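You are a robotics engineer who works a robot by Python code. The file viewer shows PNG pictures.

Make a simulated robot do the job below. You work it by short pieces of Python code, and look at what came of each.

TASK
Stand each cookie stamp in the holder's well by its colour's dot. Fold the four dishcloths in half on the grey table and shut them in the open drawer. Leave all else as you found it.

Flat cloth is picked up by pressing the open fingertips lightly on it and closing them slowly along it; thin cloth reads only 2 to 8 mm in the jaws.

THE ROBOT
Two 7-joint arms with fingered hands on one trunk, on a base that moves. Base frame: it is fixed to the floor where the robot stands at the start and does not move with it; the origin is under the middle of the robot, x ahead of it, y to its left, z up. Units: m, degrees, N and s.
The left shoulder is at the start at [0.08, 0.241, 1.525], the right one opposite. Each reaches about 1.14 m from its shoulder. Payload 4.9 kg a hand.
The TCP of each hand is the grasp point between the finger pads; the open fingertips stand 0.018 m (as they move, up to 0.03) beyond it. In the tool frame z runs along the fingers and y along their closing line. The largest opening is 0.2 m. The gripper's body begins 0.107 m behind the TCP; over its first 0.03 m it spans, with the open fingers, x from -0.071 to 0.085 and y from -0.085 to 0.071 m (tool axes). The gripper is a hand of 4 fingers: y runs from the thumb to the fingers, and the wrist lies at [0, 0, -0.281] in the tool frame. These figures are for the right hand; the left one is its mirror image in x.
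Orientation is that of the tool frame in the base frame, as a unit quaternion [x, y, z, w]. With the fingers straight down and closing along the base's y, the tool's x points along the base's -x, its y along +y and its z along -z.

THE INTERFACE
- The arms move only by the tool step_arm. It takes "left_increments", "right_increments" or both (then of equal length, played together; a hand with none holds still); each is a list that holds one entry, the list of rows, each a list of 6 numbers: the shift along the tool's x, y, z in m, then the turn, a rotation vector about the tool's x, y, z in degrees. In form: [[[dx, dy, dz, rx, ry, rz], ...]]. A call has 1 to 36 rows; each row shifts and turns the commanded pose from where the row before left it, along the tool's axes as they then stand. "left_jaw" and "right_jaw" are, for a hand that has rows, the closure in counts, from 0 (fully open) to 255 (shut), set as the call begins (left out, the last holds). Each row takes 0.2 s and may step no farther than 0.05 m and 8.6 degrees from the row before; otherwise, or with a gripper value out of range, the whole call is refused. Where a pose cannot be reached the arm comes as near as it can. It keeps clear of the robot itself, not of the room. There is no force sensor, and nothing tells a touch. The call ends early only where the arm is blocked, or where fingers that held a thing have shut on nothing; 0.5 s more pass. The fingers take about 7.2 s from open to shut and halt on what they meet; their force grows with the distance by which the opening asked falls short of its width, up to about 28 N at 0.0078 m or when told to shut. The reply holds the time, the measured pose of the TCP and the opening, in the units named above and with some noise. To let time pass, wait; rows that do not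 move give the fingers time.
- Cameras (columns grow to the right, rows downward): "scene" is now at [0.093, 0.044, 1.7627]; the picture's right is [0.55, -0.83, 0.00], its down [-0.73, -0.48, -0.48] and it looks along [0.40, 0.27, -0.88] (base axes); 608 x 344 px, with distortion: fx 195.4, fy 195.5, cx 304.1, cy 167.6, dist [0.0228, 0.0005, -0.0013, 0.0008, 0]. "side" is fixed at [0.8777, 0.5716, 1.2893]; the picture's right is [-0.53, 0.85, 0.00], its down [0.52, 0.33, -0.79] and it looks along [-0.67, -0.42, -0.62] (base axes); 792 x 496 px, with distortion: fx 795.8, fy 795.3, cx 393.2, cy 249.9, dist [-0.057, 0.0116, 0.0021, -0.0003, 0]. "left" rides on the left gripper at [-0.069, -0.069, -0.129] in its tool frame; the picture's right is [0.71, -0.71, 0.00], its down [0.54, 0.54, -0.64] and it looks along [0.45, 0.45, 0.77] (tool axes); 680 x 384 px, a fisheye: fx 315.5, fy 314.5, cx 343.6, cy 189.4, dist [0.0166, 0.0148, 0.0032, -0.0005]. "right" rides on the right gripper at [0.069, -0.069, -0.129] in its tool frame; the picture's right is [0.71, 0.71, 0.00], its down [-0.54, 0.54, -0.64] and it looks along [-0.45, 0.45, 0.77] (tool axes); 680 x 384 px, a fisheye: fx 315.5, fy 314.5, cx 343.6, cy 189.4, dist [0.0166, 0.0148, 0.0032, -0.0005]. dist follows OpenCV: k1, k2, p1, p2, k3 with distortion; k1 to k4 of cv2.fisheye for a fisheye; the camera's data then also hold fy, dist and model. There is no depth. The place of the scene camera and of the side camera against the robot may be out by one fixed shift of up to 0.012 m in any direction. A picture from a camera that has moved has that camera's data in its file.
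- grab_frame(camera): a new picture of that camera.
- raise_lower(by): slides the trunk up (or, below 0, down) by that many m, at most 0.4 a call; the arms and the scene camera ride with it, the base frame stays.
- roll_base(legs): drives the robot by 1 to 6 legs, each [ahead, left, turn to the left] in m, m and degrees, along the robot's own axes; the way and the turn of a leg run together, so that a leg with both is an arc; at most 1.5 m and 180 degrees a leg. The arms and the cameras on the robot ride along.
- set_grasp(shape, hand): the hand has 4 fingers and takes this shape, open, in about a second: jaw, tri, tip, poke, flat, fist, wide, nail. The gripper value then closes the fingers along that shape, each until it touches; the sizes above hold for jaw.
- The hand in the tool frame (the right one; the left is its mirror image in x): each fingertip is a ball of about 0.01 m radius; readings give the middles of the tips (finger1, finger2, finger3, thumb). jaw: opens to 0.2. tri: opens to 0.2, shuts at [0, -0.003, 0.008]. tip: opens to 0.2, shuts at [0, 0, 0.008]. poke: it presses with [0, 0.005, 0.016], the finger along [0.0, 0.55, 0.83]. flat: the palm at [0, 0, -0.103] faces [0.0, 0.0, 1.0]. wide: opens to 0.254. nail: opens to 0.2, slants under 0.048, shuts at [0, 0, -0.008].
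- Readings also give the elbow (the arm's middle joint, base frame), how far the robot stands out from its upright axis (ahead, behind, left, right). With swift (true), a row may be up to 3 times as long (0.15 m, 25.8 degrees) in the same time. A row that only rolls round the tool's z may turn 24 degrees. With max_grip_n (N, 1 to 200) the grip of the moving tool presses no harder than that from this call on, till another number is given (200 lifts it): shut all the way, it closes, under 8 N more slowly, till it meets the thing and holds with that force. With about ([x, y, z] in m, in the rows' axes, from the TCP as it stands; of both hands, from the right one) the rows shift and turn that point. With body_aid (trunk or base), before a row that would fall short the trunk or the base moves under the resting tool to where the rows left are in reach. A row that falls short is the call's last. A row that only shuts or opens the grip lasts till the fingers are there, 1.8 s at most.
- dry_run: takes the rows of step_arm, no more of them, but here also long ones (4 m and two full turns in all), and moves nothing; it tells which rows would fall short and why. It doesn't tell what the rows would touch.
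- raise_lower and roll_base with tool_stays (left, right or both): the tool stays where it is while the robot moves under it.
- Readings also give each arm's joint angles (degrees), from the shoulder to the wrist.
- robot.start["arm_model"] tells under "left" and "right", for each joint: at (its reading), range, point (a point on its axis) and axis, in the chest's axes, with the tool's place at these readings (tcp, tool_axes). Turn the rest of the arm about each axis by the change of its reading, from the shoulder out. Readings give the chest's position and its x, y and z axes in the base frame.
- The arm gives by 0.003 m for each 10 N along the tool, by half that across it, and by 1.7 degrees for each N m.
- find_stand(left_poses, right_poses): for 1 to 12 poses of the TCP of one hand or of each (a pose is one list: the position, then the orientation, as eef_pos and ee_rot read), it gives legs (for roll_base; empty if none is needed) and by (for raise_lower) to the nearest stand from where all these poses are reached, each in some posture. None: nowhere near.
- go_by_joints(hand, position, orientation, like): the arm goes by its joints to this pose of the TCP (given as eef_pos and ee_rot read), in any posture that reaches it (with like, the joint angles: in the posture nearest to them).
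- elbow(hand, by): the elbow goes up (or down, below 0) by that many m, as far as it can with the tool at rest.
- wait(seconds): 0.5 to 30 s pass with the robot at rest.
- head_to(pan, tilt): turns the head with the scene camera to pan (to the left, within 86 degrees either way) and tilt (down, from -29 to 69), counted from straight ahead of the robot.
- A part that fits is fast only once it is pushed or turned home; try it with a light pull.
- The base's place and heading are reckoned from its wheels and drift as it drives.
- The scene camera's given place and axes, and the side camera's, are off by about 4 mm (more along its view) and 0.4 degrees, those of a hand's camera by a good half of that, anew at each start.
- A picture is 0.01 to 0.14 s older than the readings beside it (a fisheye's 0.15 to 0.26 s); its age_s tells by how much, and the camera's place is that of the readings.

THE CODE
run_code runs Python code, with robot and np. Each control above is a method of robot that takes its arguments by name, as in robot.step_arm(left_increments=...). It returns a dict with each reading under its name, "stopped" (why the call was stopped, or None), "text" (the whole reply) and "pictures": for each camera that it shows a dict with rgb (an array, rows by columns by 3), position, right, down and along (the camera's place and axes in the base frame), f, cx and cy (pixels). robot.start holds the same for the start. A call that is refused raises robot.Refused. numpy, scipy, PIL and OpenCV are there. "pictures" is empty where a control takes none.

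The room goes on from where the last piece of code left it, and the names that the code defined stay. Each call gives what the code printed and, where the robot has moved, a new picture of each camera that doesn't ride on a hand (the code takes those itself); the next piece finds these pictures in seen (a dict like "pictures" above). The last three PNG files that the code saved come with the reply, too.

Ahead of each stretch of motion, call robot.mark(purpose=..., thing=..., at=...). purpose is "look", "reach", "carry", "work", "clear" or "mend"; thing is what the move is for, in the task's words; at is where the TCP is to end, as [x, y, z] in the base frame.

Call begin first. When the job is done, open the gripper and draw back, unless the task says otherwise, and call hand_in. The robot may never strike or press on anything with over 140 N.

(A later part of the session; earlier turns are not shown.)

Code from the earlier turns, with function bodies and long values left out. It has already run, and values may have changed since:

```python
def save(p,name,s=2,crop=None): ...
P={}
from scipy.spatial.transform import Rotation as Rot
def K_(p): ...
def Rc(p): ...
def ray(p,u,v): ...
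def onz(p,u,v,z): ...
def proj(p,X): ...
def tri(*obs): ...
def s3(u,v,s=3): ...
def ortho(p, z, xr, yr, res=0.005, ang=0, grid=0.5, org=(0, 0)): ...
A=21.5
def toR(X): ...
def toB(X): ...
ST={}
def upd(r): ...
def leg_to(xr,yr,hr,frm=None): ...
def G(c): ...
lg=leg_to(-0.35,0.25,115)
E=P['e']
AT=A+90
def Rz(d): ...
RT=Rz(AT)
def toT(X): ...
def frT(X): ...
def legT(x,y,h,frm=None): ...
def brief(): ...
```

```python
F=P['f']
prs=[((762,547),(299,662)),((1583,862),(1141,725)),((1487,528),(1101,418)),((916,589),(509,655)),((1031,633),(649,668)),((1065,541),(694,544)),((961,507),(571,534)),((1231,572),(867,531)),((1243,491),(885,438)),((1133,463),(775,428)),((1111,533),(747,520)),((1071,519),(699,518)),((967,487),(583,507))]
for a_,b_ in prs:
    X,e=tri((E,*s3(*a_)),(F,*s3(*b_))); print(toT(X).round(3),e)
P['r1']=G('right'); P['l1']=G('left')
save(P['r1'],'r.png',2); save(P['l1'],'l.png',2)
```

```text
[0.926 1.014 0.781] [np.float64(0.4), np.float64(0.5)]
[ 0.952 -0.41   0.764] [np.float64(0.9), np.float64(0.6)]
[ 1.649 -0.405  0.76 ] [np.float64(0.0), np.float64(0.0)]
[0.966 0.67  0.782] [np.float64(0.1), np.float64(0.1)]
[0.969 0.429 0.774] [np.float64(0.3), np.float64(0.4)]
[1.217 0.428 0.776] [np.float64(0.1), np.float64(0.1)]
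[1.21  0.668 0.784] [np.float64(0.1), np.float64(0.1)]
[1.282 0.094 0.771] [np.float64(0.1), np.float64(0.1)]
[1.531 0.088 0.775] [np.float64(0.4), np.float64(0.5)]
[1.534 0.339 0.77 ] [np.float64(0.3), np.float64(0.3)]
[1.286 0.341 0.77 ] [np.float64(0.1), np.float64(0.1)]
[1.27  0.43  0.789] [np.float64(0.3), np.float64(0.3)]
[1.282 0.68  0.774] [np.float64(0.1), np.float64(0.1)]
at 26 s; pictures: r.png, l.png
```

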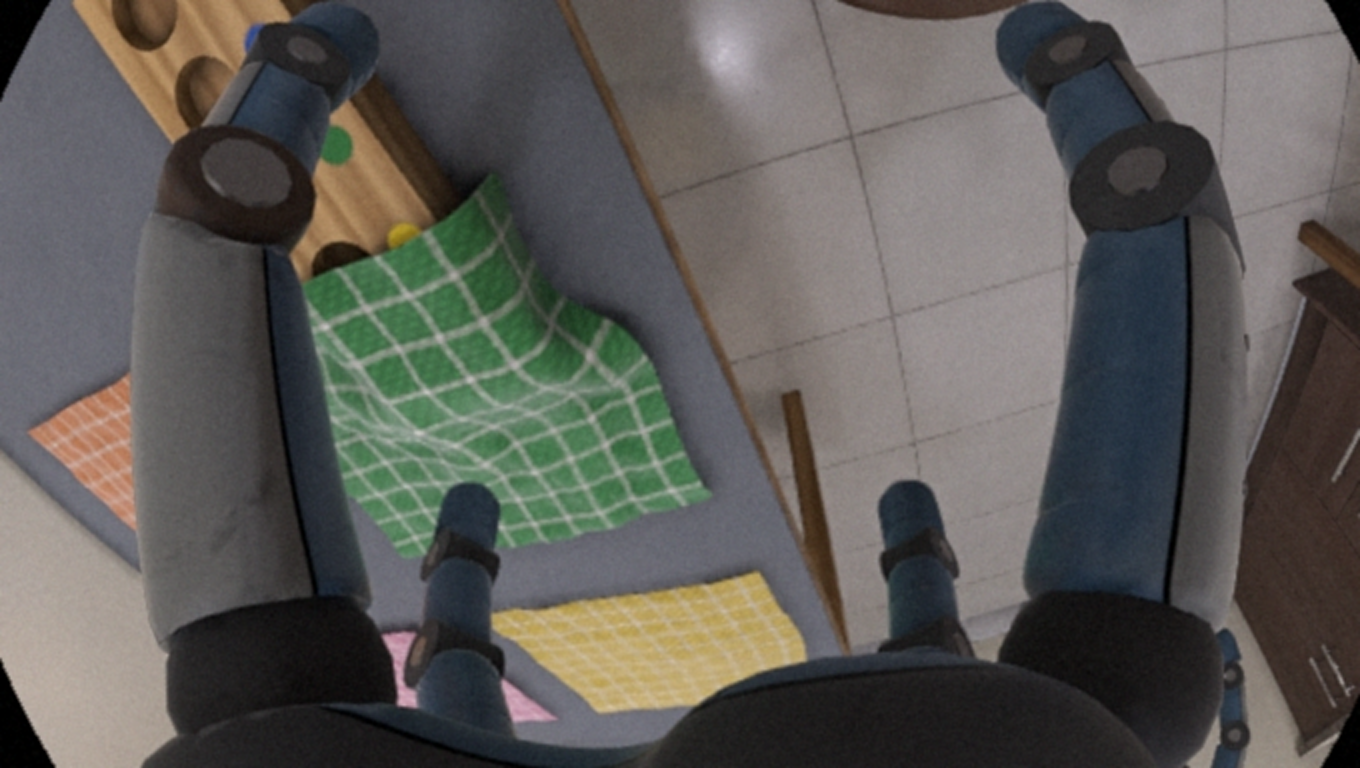

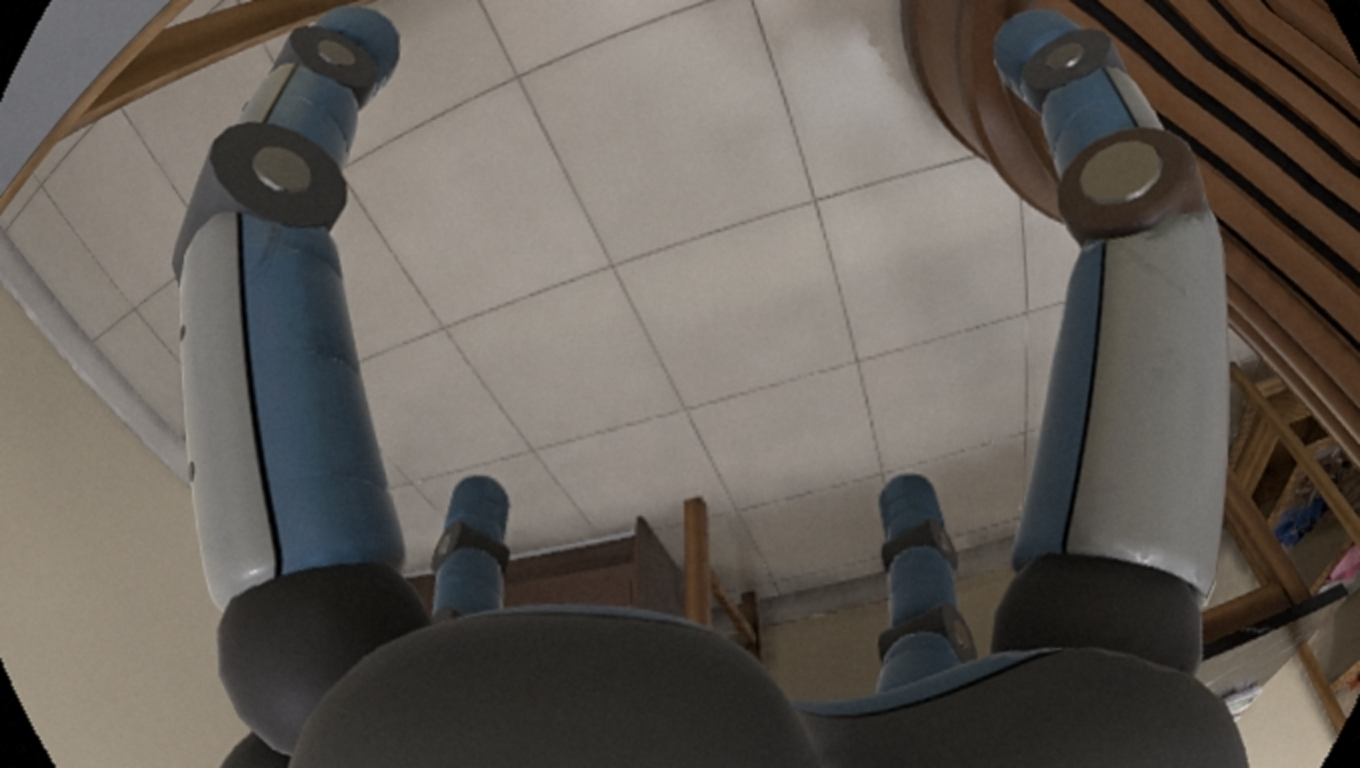

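```python
R1=P['r1']
def tt(name,*obs):
    X,e=tri(*obs); print(name,toT(X).round(4),[float(x) for x in e]); return toT(X)
tt('g NL',(R1,*s3(711,495,2)),(F,*s3(707,671)))
tt('g FL',(R1,*s3(403,557,2)),(F,*s3(745,547)))
tt('g NR',(R1,*s3(493,175,2)),(E,*s3(1222,692)))
tt('o FR',(R1,*s3(28,432,2)),(F,*s3(885,438)))
tt('y NR',(R1,*s3(761,572,2)),(F,*s3(649,668)))
tt('y FR',(R1,*s3(493,611,2)),(F,*s3(694,544)))
tt('gdot',(R1,*s3(333,145,2)),(F,*s3(873,643)))
tt('gdot',(R1,*s3(333,145,2)),(E,*s3(1254,677)))
tt('g FR',(E,*s3(1233,595)),(F,*s3(866,561)))
def oT(p,z,xr,yr,res=0.001,grid=0.05): return ortho(p,z,xr,yr,res,AT,grid)
save(np.hstack([oT(p,0.772,(0.9,1.4),(-0.35,0.4),0.001) for p in (F,R1)]),'m0.png',1)
save(R1,'r.png',5,(120,40,380,300))
```

```text
g NL [0.9659 0.3202 0.7926] [0.5, 0.1]
g FL [1.2082 0.3166 0.7968] [1.1, 0.3]
g NR [0.9911 0.0917 0.7854] [0.2, 0.0]
o FR [1.5082 0.0839 0.7968] [0.2, 0.1]
y NR [0.9607 0.4187 0.7928] [0.4, 0.1]
y FR [1.2081 0.4267 0.781 ] [3.0, 1.0]
gdot [1.0272 0.0431 0.8269] [1.0, 0.1]
gdot [1.0447 0.0444 0.793 ] [5.2, 0.9]
g FR [1.2122 0.0867 0.78  ] [0.7, 0.8]
at 26 s; pictures: m0.png, r.png
```

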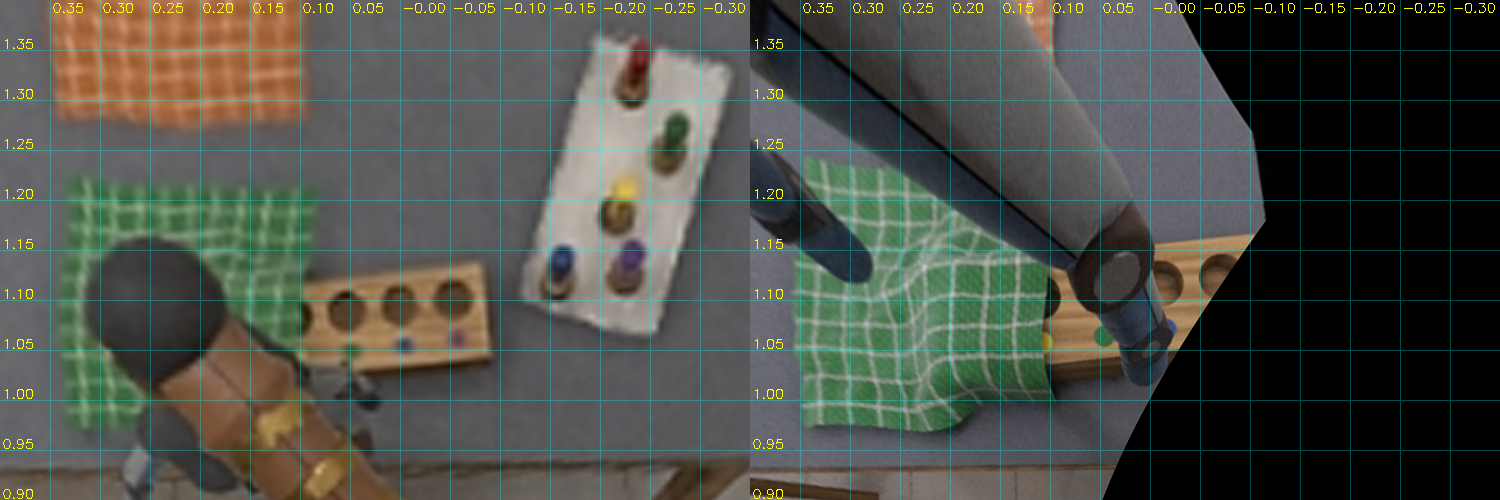

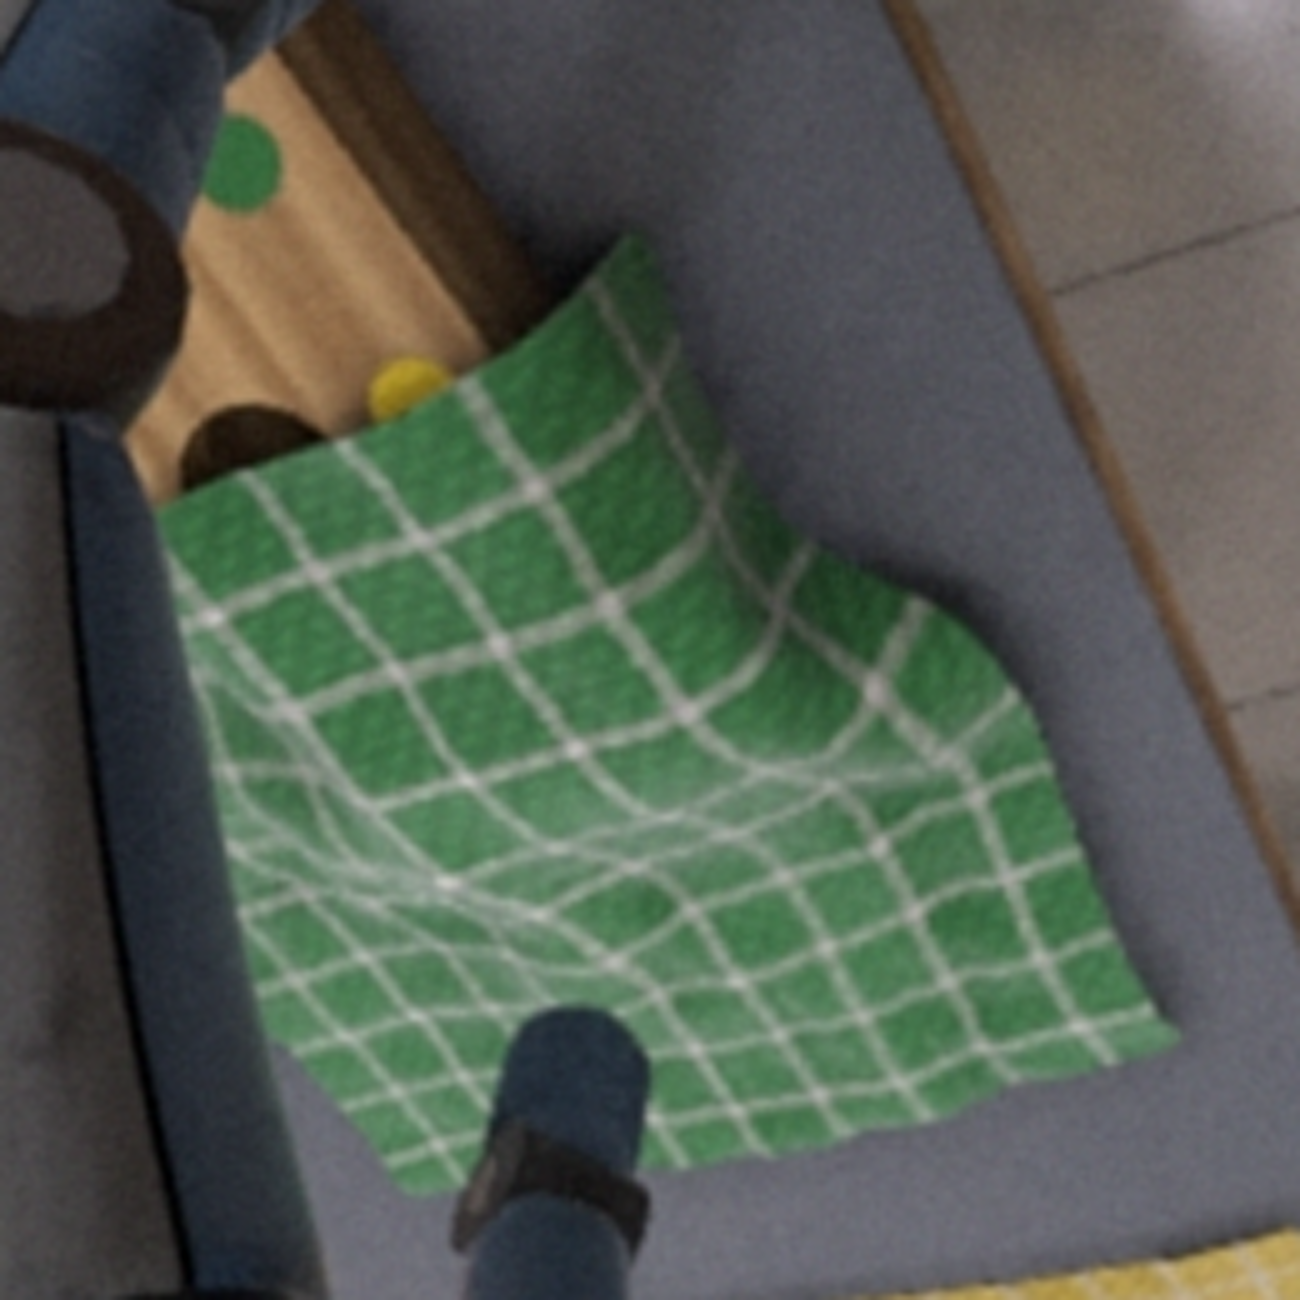

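```python
from scipy.interpolate import PchipInterpolator
from scipy.spatial.transform import Slerp
RD=np.diag([-1.,1,-1])
def ori(yaw,tilt=0,tdir=0):
    """tool orientation in T: fingers down, turned by yaw; wrist leaning by tilt toward direction tdir"""
    ax=np.array([-np.sin(np.radians(tdir)),np.cos(np.radians(tdir)),0])
    return Rot.from_rotvec(ax*np.radians(tilt)).as_matrix()@Rz(yaw)@RD
def meas(h): return toT(ST[h+'_eef_pos']), RT.T@Rot.from_quat(ST[h+'_ee_rot']).as_matrix()
CMD={}
def sync(*hs):
    for h in hs or ('left','right'): CMD[h]=meas(h)
def yawof(R): return np.degrees(np.arctan2(-R[0,1],R[1,1]))
def plan(W,v=0.04,w=7.5,n=None,ease=True):
    """W: hand -> list of (pos,R) waypoints (same count); returns hand -> list of poses"""
    hs=list(W); full={h:[CMD[h]]+[(np.array(p,float),R) for p,R in W[h]] for h in hs}; m=len(full[hs[0]])
    vs=np.broadcast_to(v,(m-1,))
    t=[0]
    for i in range(1,m):
        c=max(max(np.linalg.norm(full[h][i][0]-full[h][i-1][0])/vs[i-1],np.degrees(Rot.from_matrix(full[h][i-1][1].T@full[h][i][1]).magnitude())/w) for h in hs)
        t.append(t[-1]+max(c,0.3))
    t=np.array(t); N=n or int(np.ceil(t[-1]+(1.5 if ease else 0)))
    while True:
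        if ease and N>2:
            k=np.arange(N); sp=np.minimum(1,np.minimum((k+1)/2.5,(N-k)/2.5))
        else: sp=np.ones(N)
        s=np.clip(np.cumsum(sp)/sp.sum()*t[-1],0,t[-1]); out={}; ok=True
        for h in hs:
            ps=PchipInterpolator(t,np.array([p for p,R in full[h]]))(s)
            Rs=Slerp(t,Rot.from_matrix(np.array([R for p,R in full[h]])))(s).as_matrix()
            out[h]=list(zip(ps,Rs)); rr=np.array(rows_of(h,out[h]))
            if np.linalg.norm(rr[:,:3],axis=1).max()>0.0495 or np.linalg.norm(rr[:,3:],axis=1).max()>8.5: ok=False
        if ok: return out
        N+=1
def rows_of(h,poses,start=None):
    p0,R0_=start or CMD[h]; rows=[]
    for p,R in poses:
        rows.append([float(x) for x in np.r_[R0_.T@(p-p0),np.degrees(Rot.from_matrix(R0_.T@R).as_rotvec())]]); p0,R0_=p,R
    return rows
def cnt(w): return int(round(np.clip(255*(1-w/0.2),0,255)))
LOG=[]
def play(pl,jaw=None,**kw):
    N=len(next(iter(pl.values()))); r=None
    for i in range(0,N,36):
        args=dict(kw)
        for h in pl:
            args[h+'_increments']=[rows_of(h,pl[h][i:i+36])]
            if jaw and h in jaw and i==0: args[h+'_jaw']=cnt(jaw[h])
        r=upd(robot.step_arm(**args))
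        for h in pl:
            CMD[h]=pl[h][min(i+35,N-1)]
            LOG.append((h,ST[h+'_shape'],ST[h+'_gripper_width'],ST[h+'_fingertips']))
        if r['stopped']:
            print(r['text']); sync(*pl); raise RuntimeError('stopped')
    for h in pl:
        p,R=meas(h); print(h,'rows',N,'at',p.round(4),'err mm',((p-CMD[h][0])*1000).round(1),'deg',np.degrees(Rot.from_matrix(R@CMD[h][1].T).as_rotvec()).round(1),'w',ST[h+'_gripper_width'])
    return r
def go(W,jaw=None,v=0.04,w=7.5,n=None,ease=True,**kw): return play(plan(W,v,w,n,ease),jaw,**kw)
def dry(W,**kw):
    pl=plan(W,**kw); N=len(next(iter(pl.values()))); st=int(np.ceil(N/36))
    idx=list(range(N-1,-1,-st))[::-1]
    r=robot.dry_run(**{h+'_increments':[rows_of(h,[pl[h][i] for i in idx])] for h in pl}); print(N,r['text'])
def mark(purpose,thing,atT): robot.mark(purpose=purpose,thing=thing,at=[round(float(x),3) for x in frT(atT)])
mark('reach','green dishcloth',[1.19,0.30,0.88])
upd(robot.roll_base(legs=[legT(0.58,0.05,35)]))
upd(robot.head_to(pan=-12,tilt=58))
P['r2']=G('right'); P['g']=G('scene')
upd(robot.set_grasp(shape='tip',hand='right')); upd(robot.set_grasp(shape='tip',hand='left'))
brief(); print(ST['left_fingertips'],ST['right_fingertips']); sync()
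P['r2b']=G('right')
save(P['r2'],'r.png',2); save(P['r2b'],'r2.png',2)
```

```text
left T [0.6638 0.6879 0.9251] w 0.1999 tip q [-70.4, -42.2, 71.4, 116.0, 39.9, -97.6, 101.2] elbT [0.3  0.49 1.18]
right T [0.8974 0.3074 0.9157] w 0.1997 tip q [50.3, -17.9, -76.5, 114.8, -18.4, -109.6, -70.7] elbT [ 0.67 -0.03  1.1 ]
base T [0.58  0.054] 34.9 chest z 1.5247 t 31.3
[[-0.1445, -0.0007, -0.0123], [0.0004, 0.1096, 0.0079], [0.1452, -0.0004, -0.0117], [0.0, -0.1105, 0.0077]] [[0.1461, -0.001, -0.013], [0.0001, 0.1092, 0.0077], [-0.1463, -0.0008, -0.0135], [0.0007, -0.1089, 0.0075]]
at 31 s; pictures: scene, side, r.png, r2.png
```

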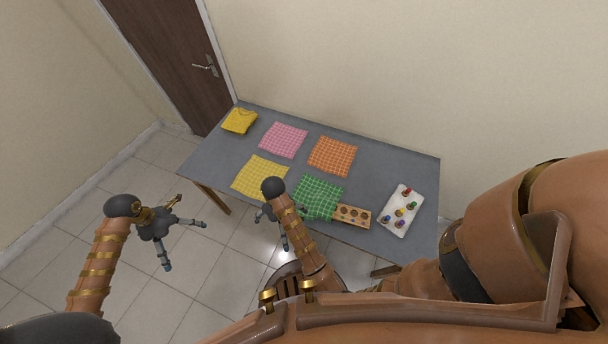

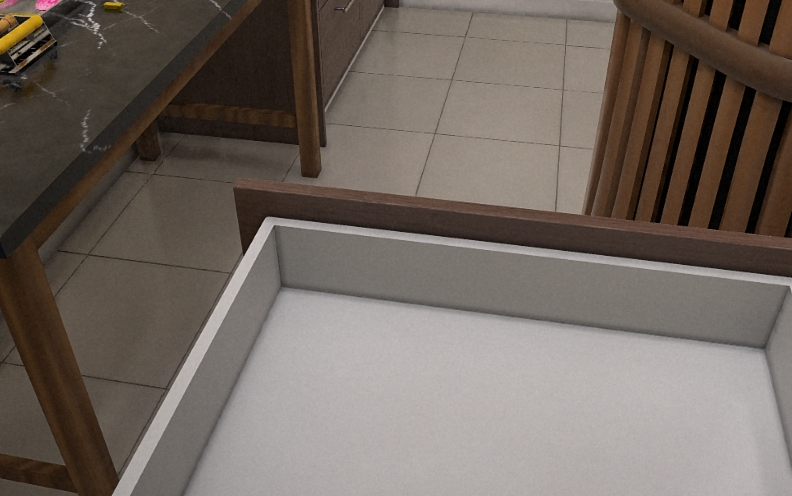

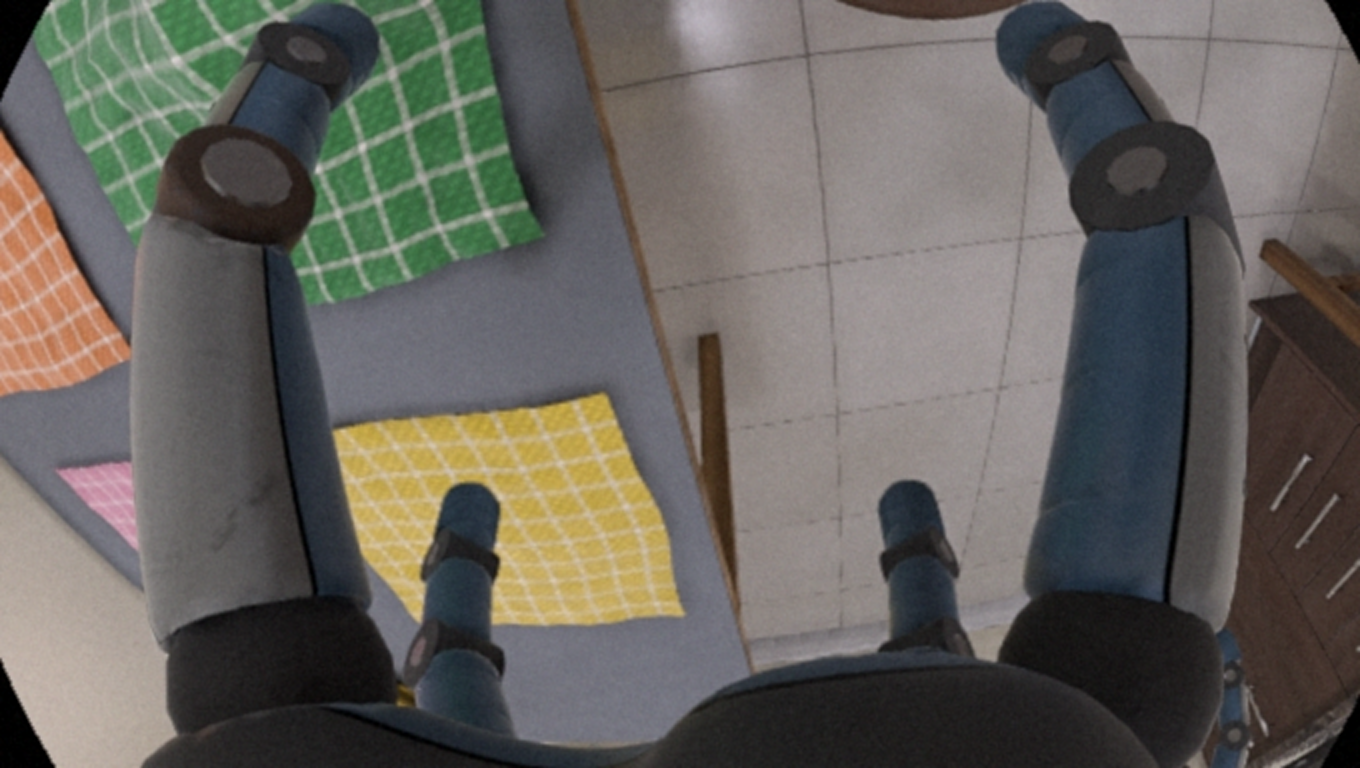

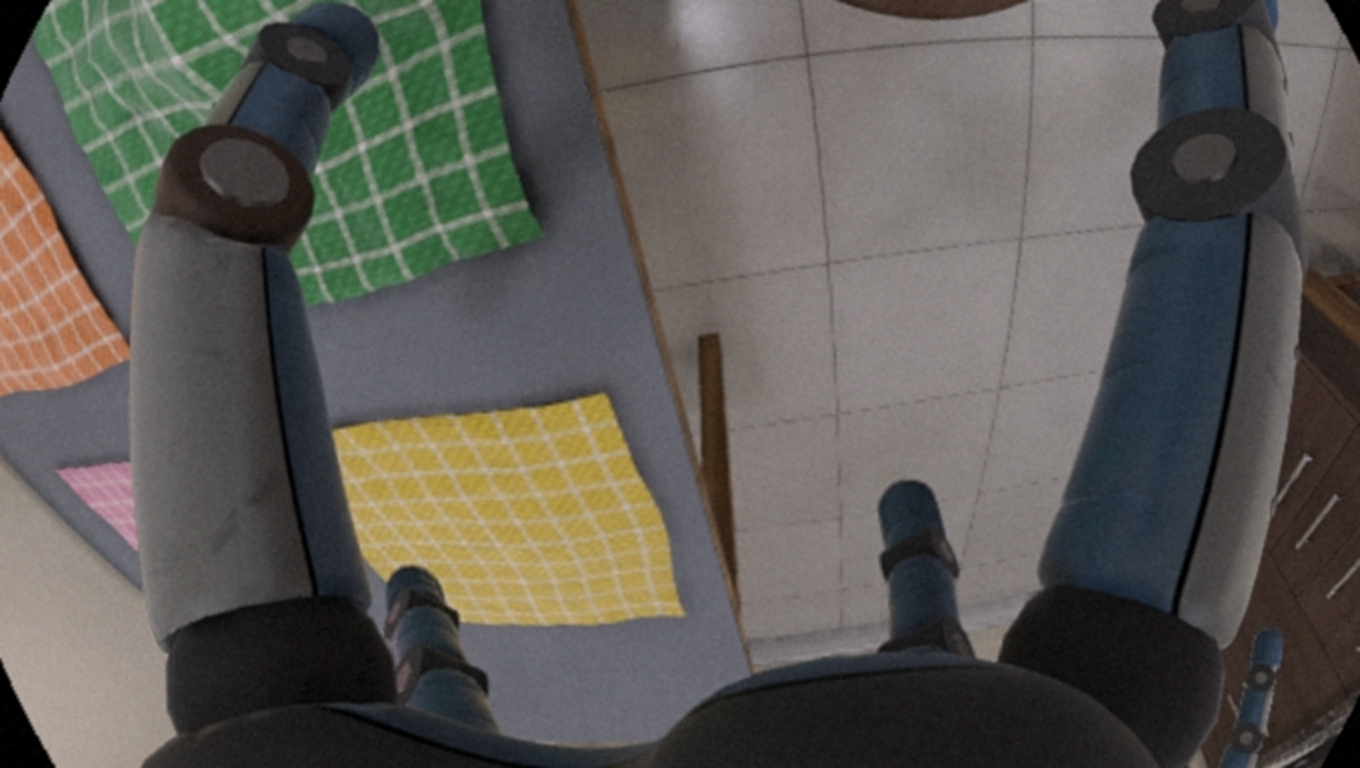

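```python
W={'right':[([1.185,0.30,0.885],ori(90))],'left':[([0.99,0.305,0.885],ori(-90))]}
dry(W,n=26)
```

```text
26 left hand would fall short: row 23, 24, 25 (row 23: the arm would meet the other arm; short by 0.004 m and 1.0 degrees; the last pose is in reach with the trunk moved by 0.25 m; with body_aid the robot looks for a place from which the rows are in reach)
left fingertips at the last pose, as now bent (base frame): [[-0.511, 0.862, 0.897], [-0.686, 0.912, 0.877], [-0.781, 0.756, 0.897], [-0.605, 0.707, 0.877]]
right fingertips at the last pose, as now bent (base frame): [[-0.576, 1.046, 0.897], [-0.672, 0.892, 0.877], [-0.848, 0.94, 0.898], [-0.752, 1.095, 0.877]]
at 31 s; pictures: scene, side
```

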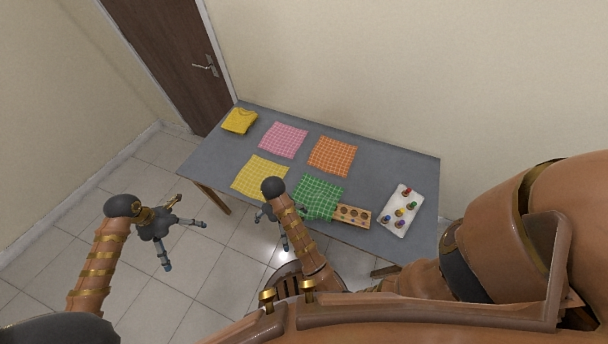

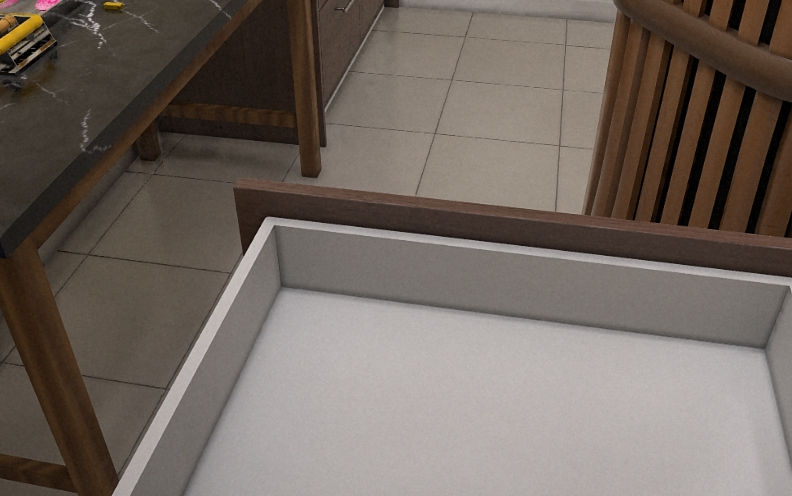

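```python
mark('reach','green dishcloth',[1.19,0.30,0.885])
W={'right':[([1.19,0.30,0.885],ori(90))],'left':[([0.945,0.34,0.885],ori(-90))]}
go(W,jaw={'left':0.044,'right':0.044},n=27)
brief(); print(ST['left_fingertips'],ST['right_fingertips'])
P['r3']=G('right'); P['l3']=G('left')
save(P['r3'],'r.png',2); save(P['l3'],'l.png',2)
```

```text
right rows 27 at [1.19   0.2992 0.885 ] err mm [ 0.  -0.8  0. ] deg [ 0.   0.  -0.2] w 0.0427
left rows 27 at [0.943  0.3409 0.8854] err mm [-2.   0.9  0.4] deg [-0.1  0.1  0.8] w 0.042
left T [0.943  0.3409 0.8854] w 0.042 tip q [-96.5, -4.2, 64.6, 110.1, 4.0, -108.2, -0.9] elbT [0.54 0.33 1.08]
right T [1.19   0.2992 0.885 ] w 0.0427 tip q [41.3, 32.7, -76.6, 89.5, 31.8, -96.7, -107.8] elbT [ 1.04 -0.09  1.15]
base T [0.58  0.054] 34.9 chest z 1.5251 t 38.4
[[-0.1445, -0.0007, -0.0123], [0.0002, 0.0323, 0.0083], [0.1452, -0.0004, -0.0117], [-0.0002, -0.0328, 0.0091]] [[0.1461, -0.001, -0.013], [-0.001, 0.0318, 0.0082], [-0.1463, -0.0008, -0.0135], [0.0001, -0.0328, 0.0101]]
at 38 s; pictures: scene, side, r.png, l.png
```

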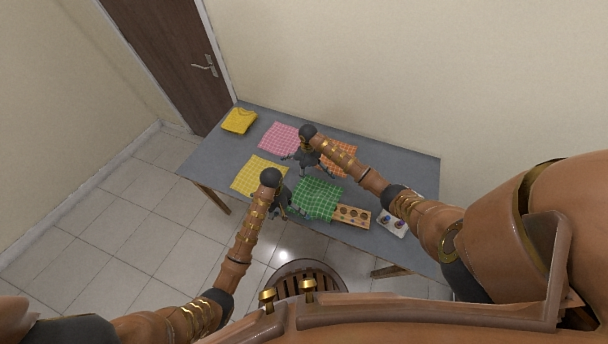

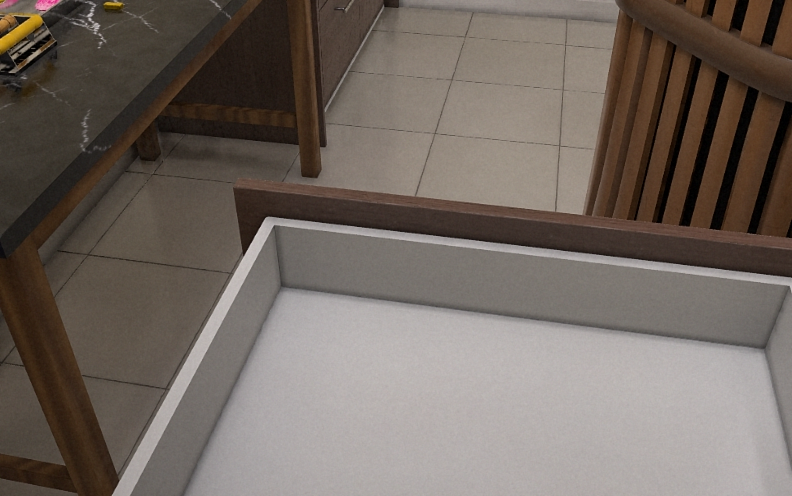

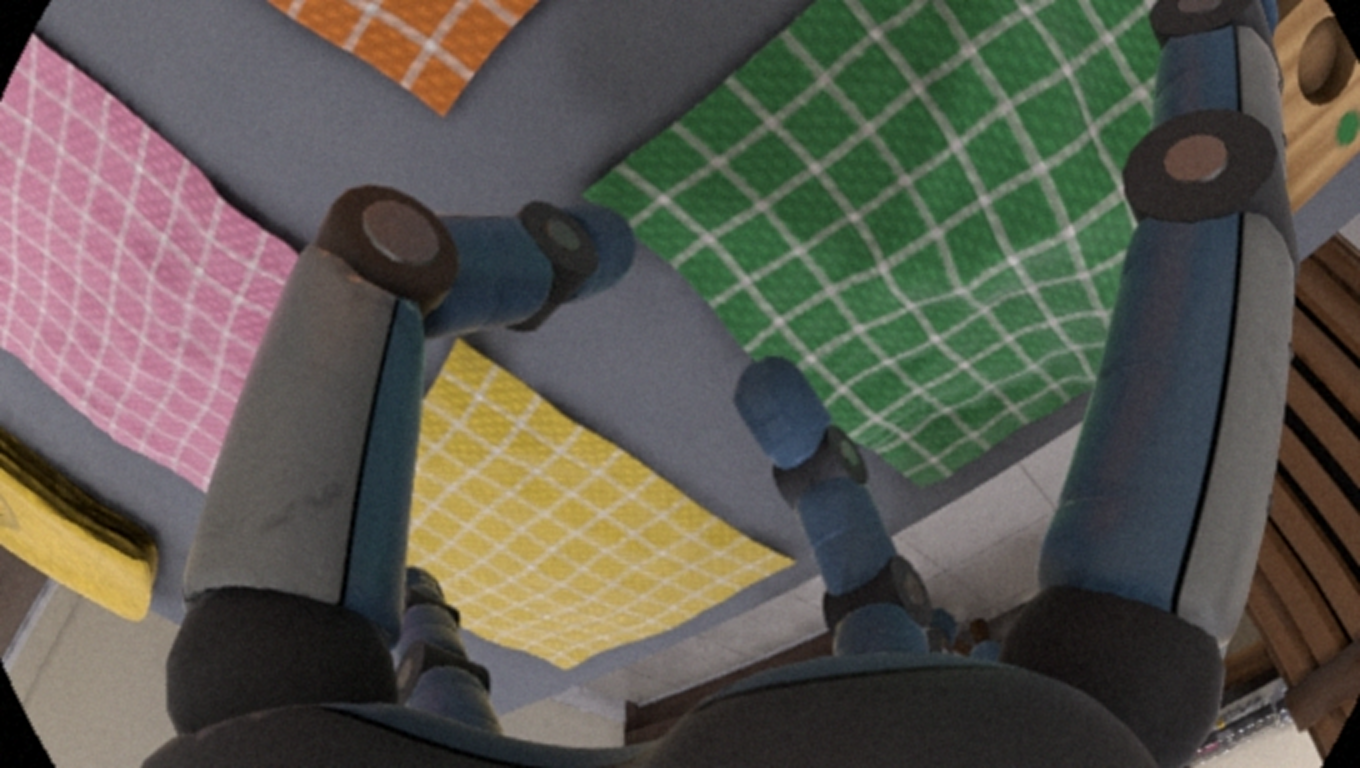

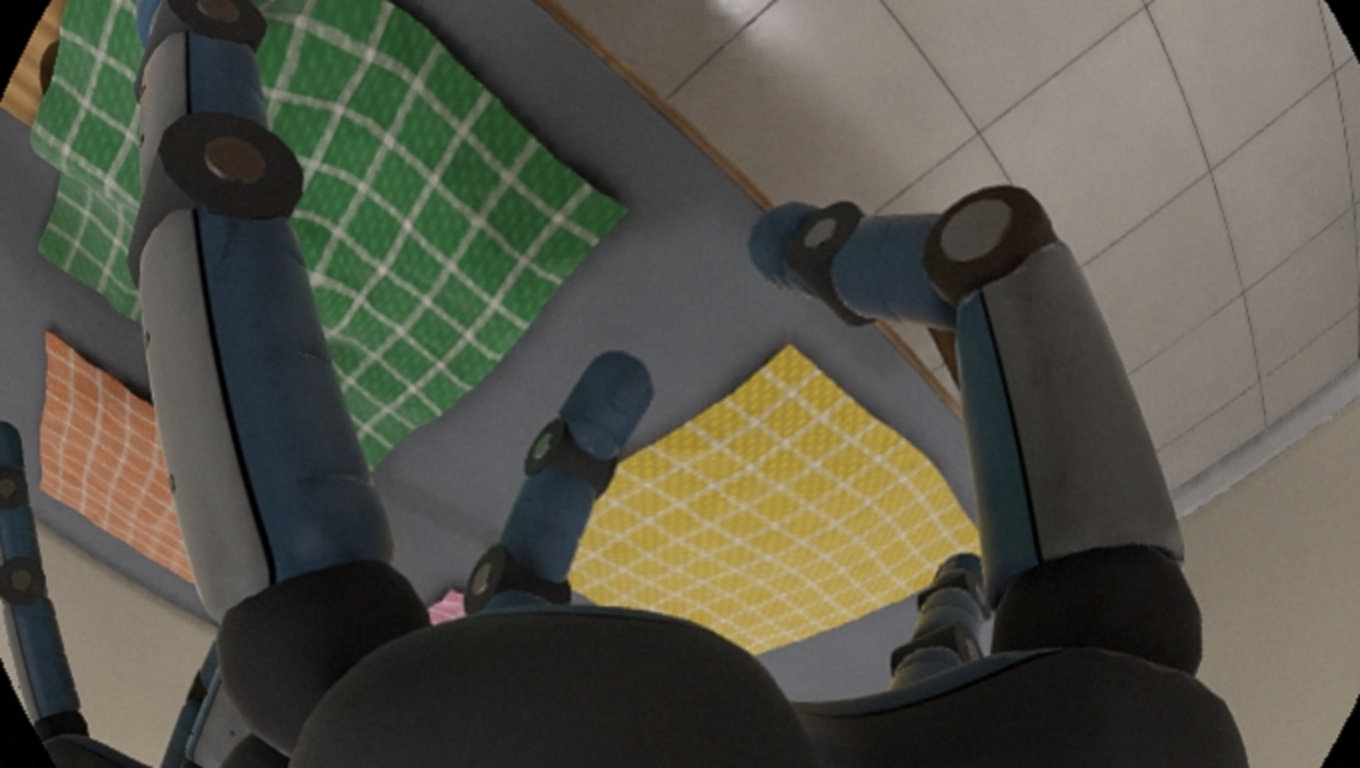

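```python
R2,R3,L3=P['r2'],P['r3'],P['l3']
h2=lambda u,v:s3(u,v,2)
tt('g NL',(R2,*h2(544,236)),(R3,*h2(922,487)),(L3,*h2(629,210)))
tt('g NL',(R2,*h2(544,236)),(R3,*h2(922,487)))
tt('g NL',(R3,*h2(922,487)),(L3,*h2(629,210)))
tt('y NR',(R2,*h2(607,393)),(R3,*h2(796,563)),(L3,*h2(790,344)))
tt('y NR',(R2,*h2(607,393)),(R3,*h2(796,563)))
tt('y NR',(R3,*h2(796,563)),(L3,*h2(790,344)))
tt('g FL',(R3,*h2(581,192)),(L3,*h2(371,473)))
tt('y NL',(R2,*h2(685,617)),(R3,*h2(567,670)))
tt('o NL',(R2,*h2(133,358)),(R3,*h2(444,118)))
tt('y FR',(R2,*h2(331,429)),(R3,*h2(459,338)))
tt('g FR',(L3,*h2(38,250)),(F,*s3(866,561)))
tt('gdot',(R3,*h2(1349,128)),(R1,*h2(333,145)))
save(np.hstack([oT(p,0.784,(0.9,1.35),(0.05,0.5),0.0007) for p in (R2,R3,L3)]),'m0.png',1)
```

```text
g NL [0.9672 0.3292 0.7838] [3.3, 0.4, 3.7]
g NL [0.9695 0.3279 0.7859] [0.1, 0.0]
g NL [0.9647 0.33   0.7823] [0.5, 0.6]
y NR [0.9629 0.4279 0.7846] [2.2, 0.8, 2.7]
y NR [0.9649 0.4269 0.7864] [0.6, 0.4]
y NR [0.961  0.429  0.7834] [0.7, 1.1]
g FL [1.2193 0.3336 0.7689] [1.3, 0.9]
y NL [0.9674 0.6752 0.7887] [0.1, 0.0]
o NL [1.2819 0.3369 0.7896] [0.3, 0.5]
y FR [1.2091 0.469  0.7319] [0.0, 0.1]
g FR [1.2021 0.0825 0.7894] [0.8, 0.1]
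gdot [1.0369 0.0425 0.8133] [1.0, 1.1]
at 38 s; pictures: m0.png
```

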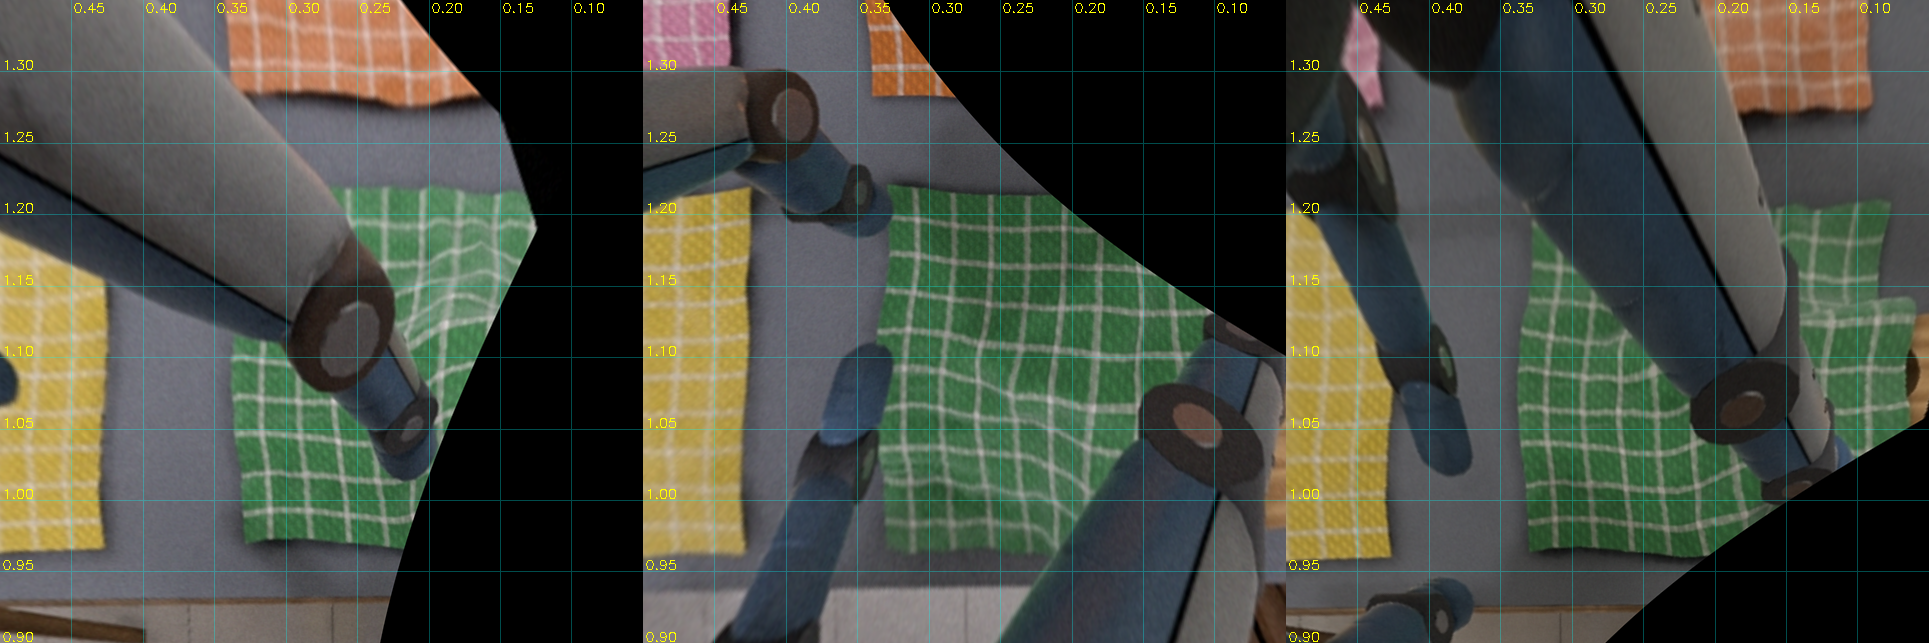

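```python
for d in (0.19,0.17,0.155,0.14):
    print(d)
    dry({'right':[([1.092+d/2,0.315,0.80],ori(90))],'left':[([1.092-d/2,0.315,0.80],ori(-90))]})
```

```text
0.19
5 every row is in reach
left fingertips at the last pose, as now bent (base frame): [[-0.525, 0.864, 0.812], [-0.672, 0.839, 0.793], [-0.794, 0.755, 0.813], [-0.647, 0.78, 0.792]]
right fingertips at the last pose, as now bent (base frame): [[-0.591, 1.043, 0.813], [-0.716, 0.96, 0.793], [-0.863, 0.936, 0.814], [-0.739, 1.019, 0.792]]
0.17
5 every row is in reach
left fingertips at the last pose, as now bent (base frame): [[-0.529, 0.874, 0.812], [-0.675, 0.849, 0.793], [-0.798, 0.764, 0.813], [-0.651, 0.789, 0.792]]
right fingertips at the last pose, as now bent (base frame): [[-0.588, 1.033, 0.813], [-0.712, 0.95, 0.793], [-0.86, 0.927, 0.814], [-0.735, 1.01, 0.792]]
0.155
5 every row is in reach
left fingertips at the last pose, as now bent (base frame): [[-0.532, 0.881, 0.812], [-0.678, 0.856, 0.793], [-0.8, 0.771, 0.813], [-0.654, 0.797, 0.792]]
right fingertips at the last pose, as now bent (base frame): [[-0.585, 1.027, 0.813], [-0.709, 0.943, 0.793], [-0.857, 0.92, 0.814], [-0.733, 1.003, 0.792]]
0.14
5 every row is in reach
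left fingertips at the last pose, as now bent (base frame): [[-0.535, 0.888, 0.812], [-0.681, 0.863, 0.793], [-0.803, 0.778, 0.813], [-0.657, 0.803, 0.792]]
right fingertips at the last pose, as now bent (base frame): [[-0.582, 1.019, 0.813], [-0.707, 0.936, 0.793], [-0.854, 0.913, 0.814], [-0.73, 0.996, 0.792]]
at 38 s; pictures: scene, side
```

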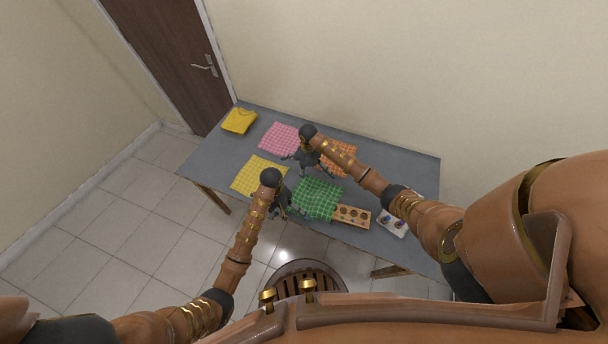

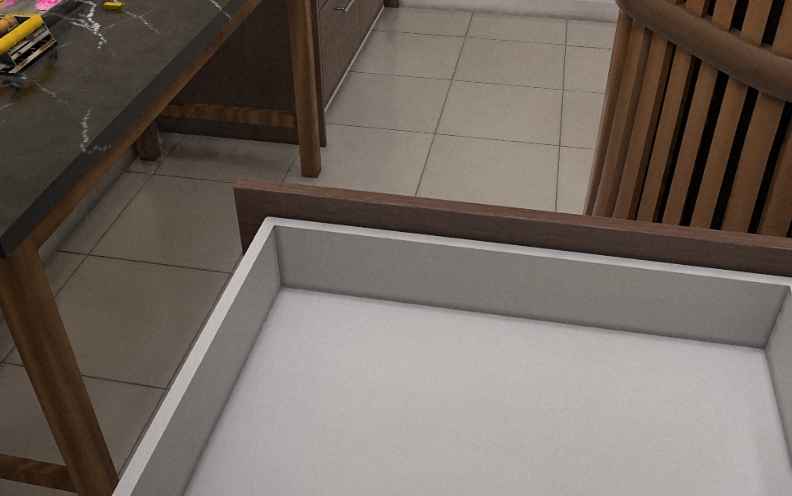

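```python
mark('reach','green dishcloth',[1.1875,0.315,0.80])
go({'right':[([1.1875,0.315,0.84],ori(90)),([1.1875,0.315,0.809],ori(90))],'left':[([0.9955,0.315,0.84],ori(-90)),([0.9955,0.315,0.809],ori(-90))]},jaw={'left':0.032,'right':0.032},v=[0.025,0.012])
print(ST['left_fingertips'],ST['right_fingertips'])
P['r4']=G('right'); P['l4']=G('left')
save(P['r4'],'r.png',2); save(P['l4'],'l.png',2)
```

```text
right rows 7 at [1.188  0.3135 0.8092] err mm [ 0.5 -1.5  0.2] deg [ 0.   0.  -0.2] w 0.0331
left rows 7 at [0.9936 0.3164 0.8095] err mm [-1.9  1.4  0.5] deg [-0.1  0.2  0.8] w 0.0326
[[-0.1459, -0.0003, -0.0135], [0.0002, 0.0254, 0.0077], [0.1467, 0.0002, -0.0131], [0.0006, -0.0259, 0.0079]] [[0.1461, -0.001, -0.013], [0.0, 0.0256, 0.0076], [-0.1463, -0.0008, -0.0135], [0.0005, -0.0251, 0.0074]]
at 40 s; pictures: scene, side, r.png, l.png
```

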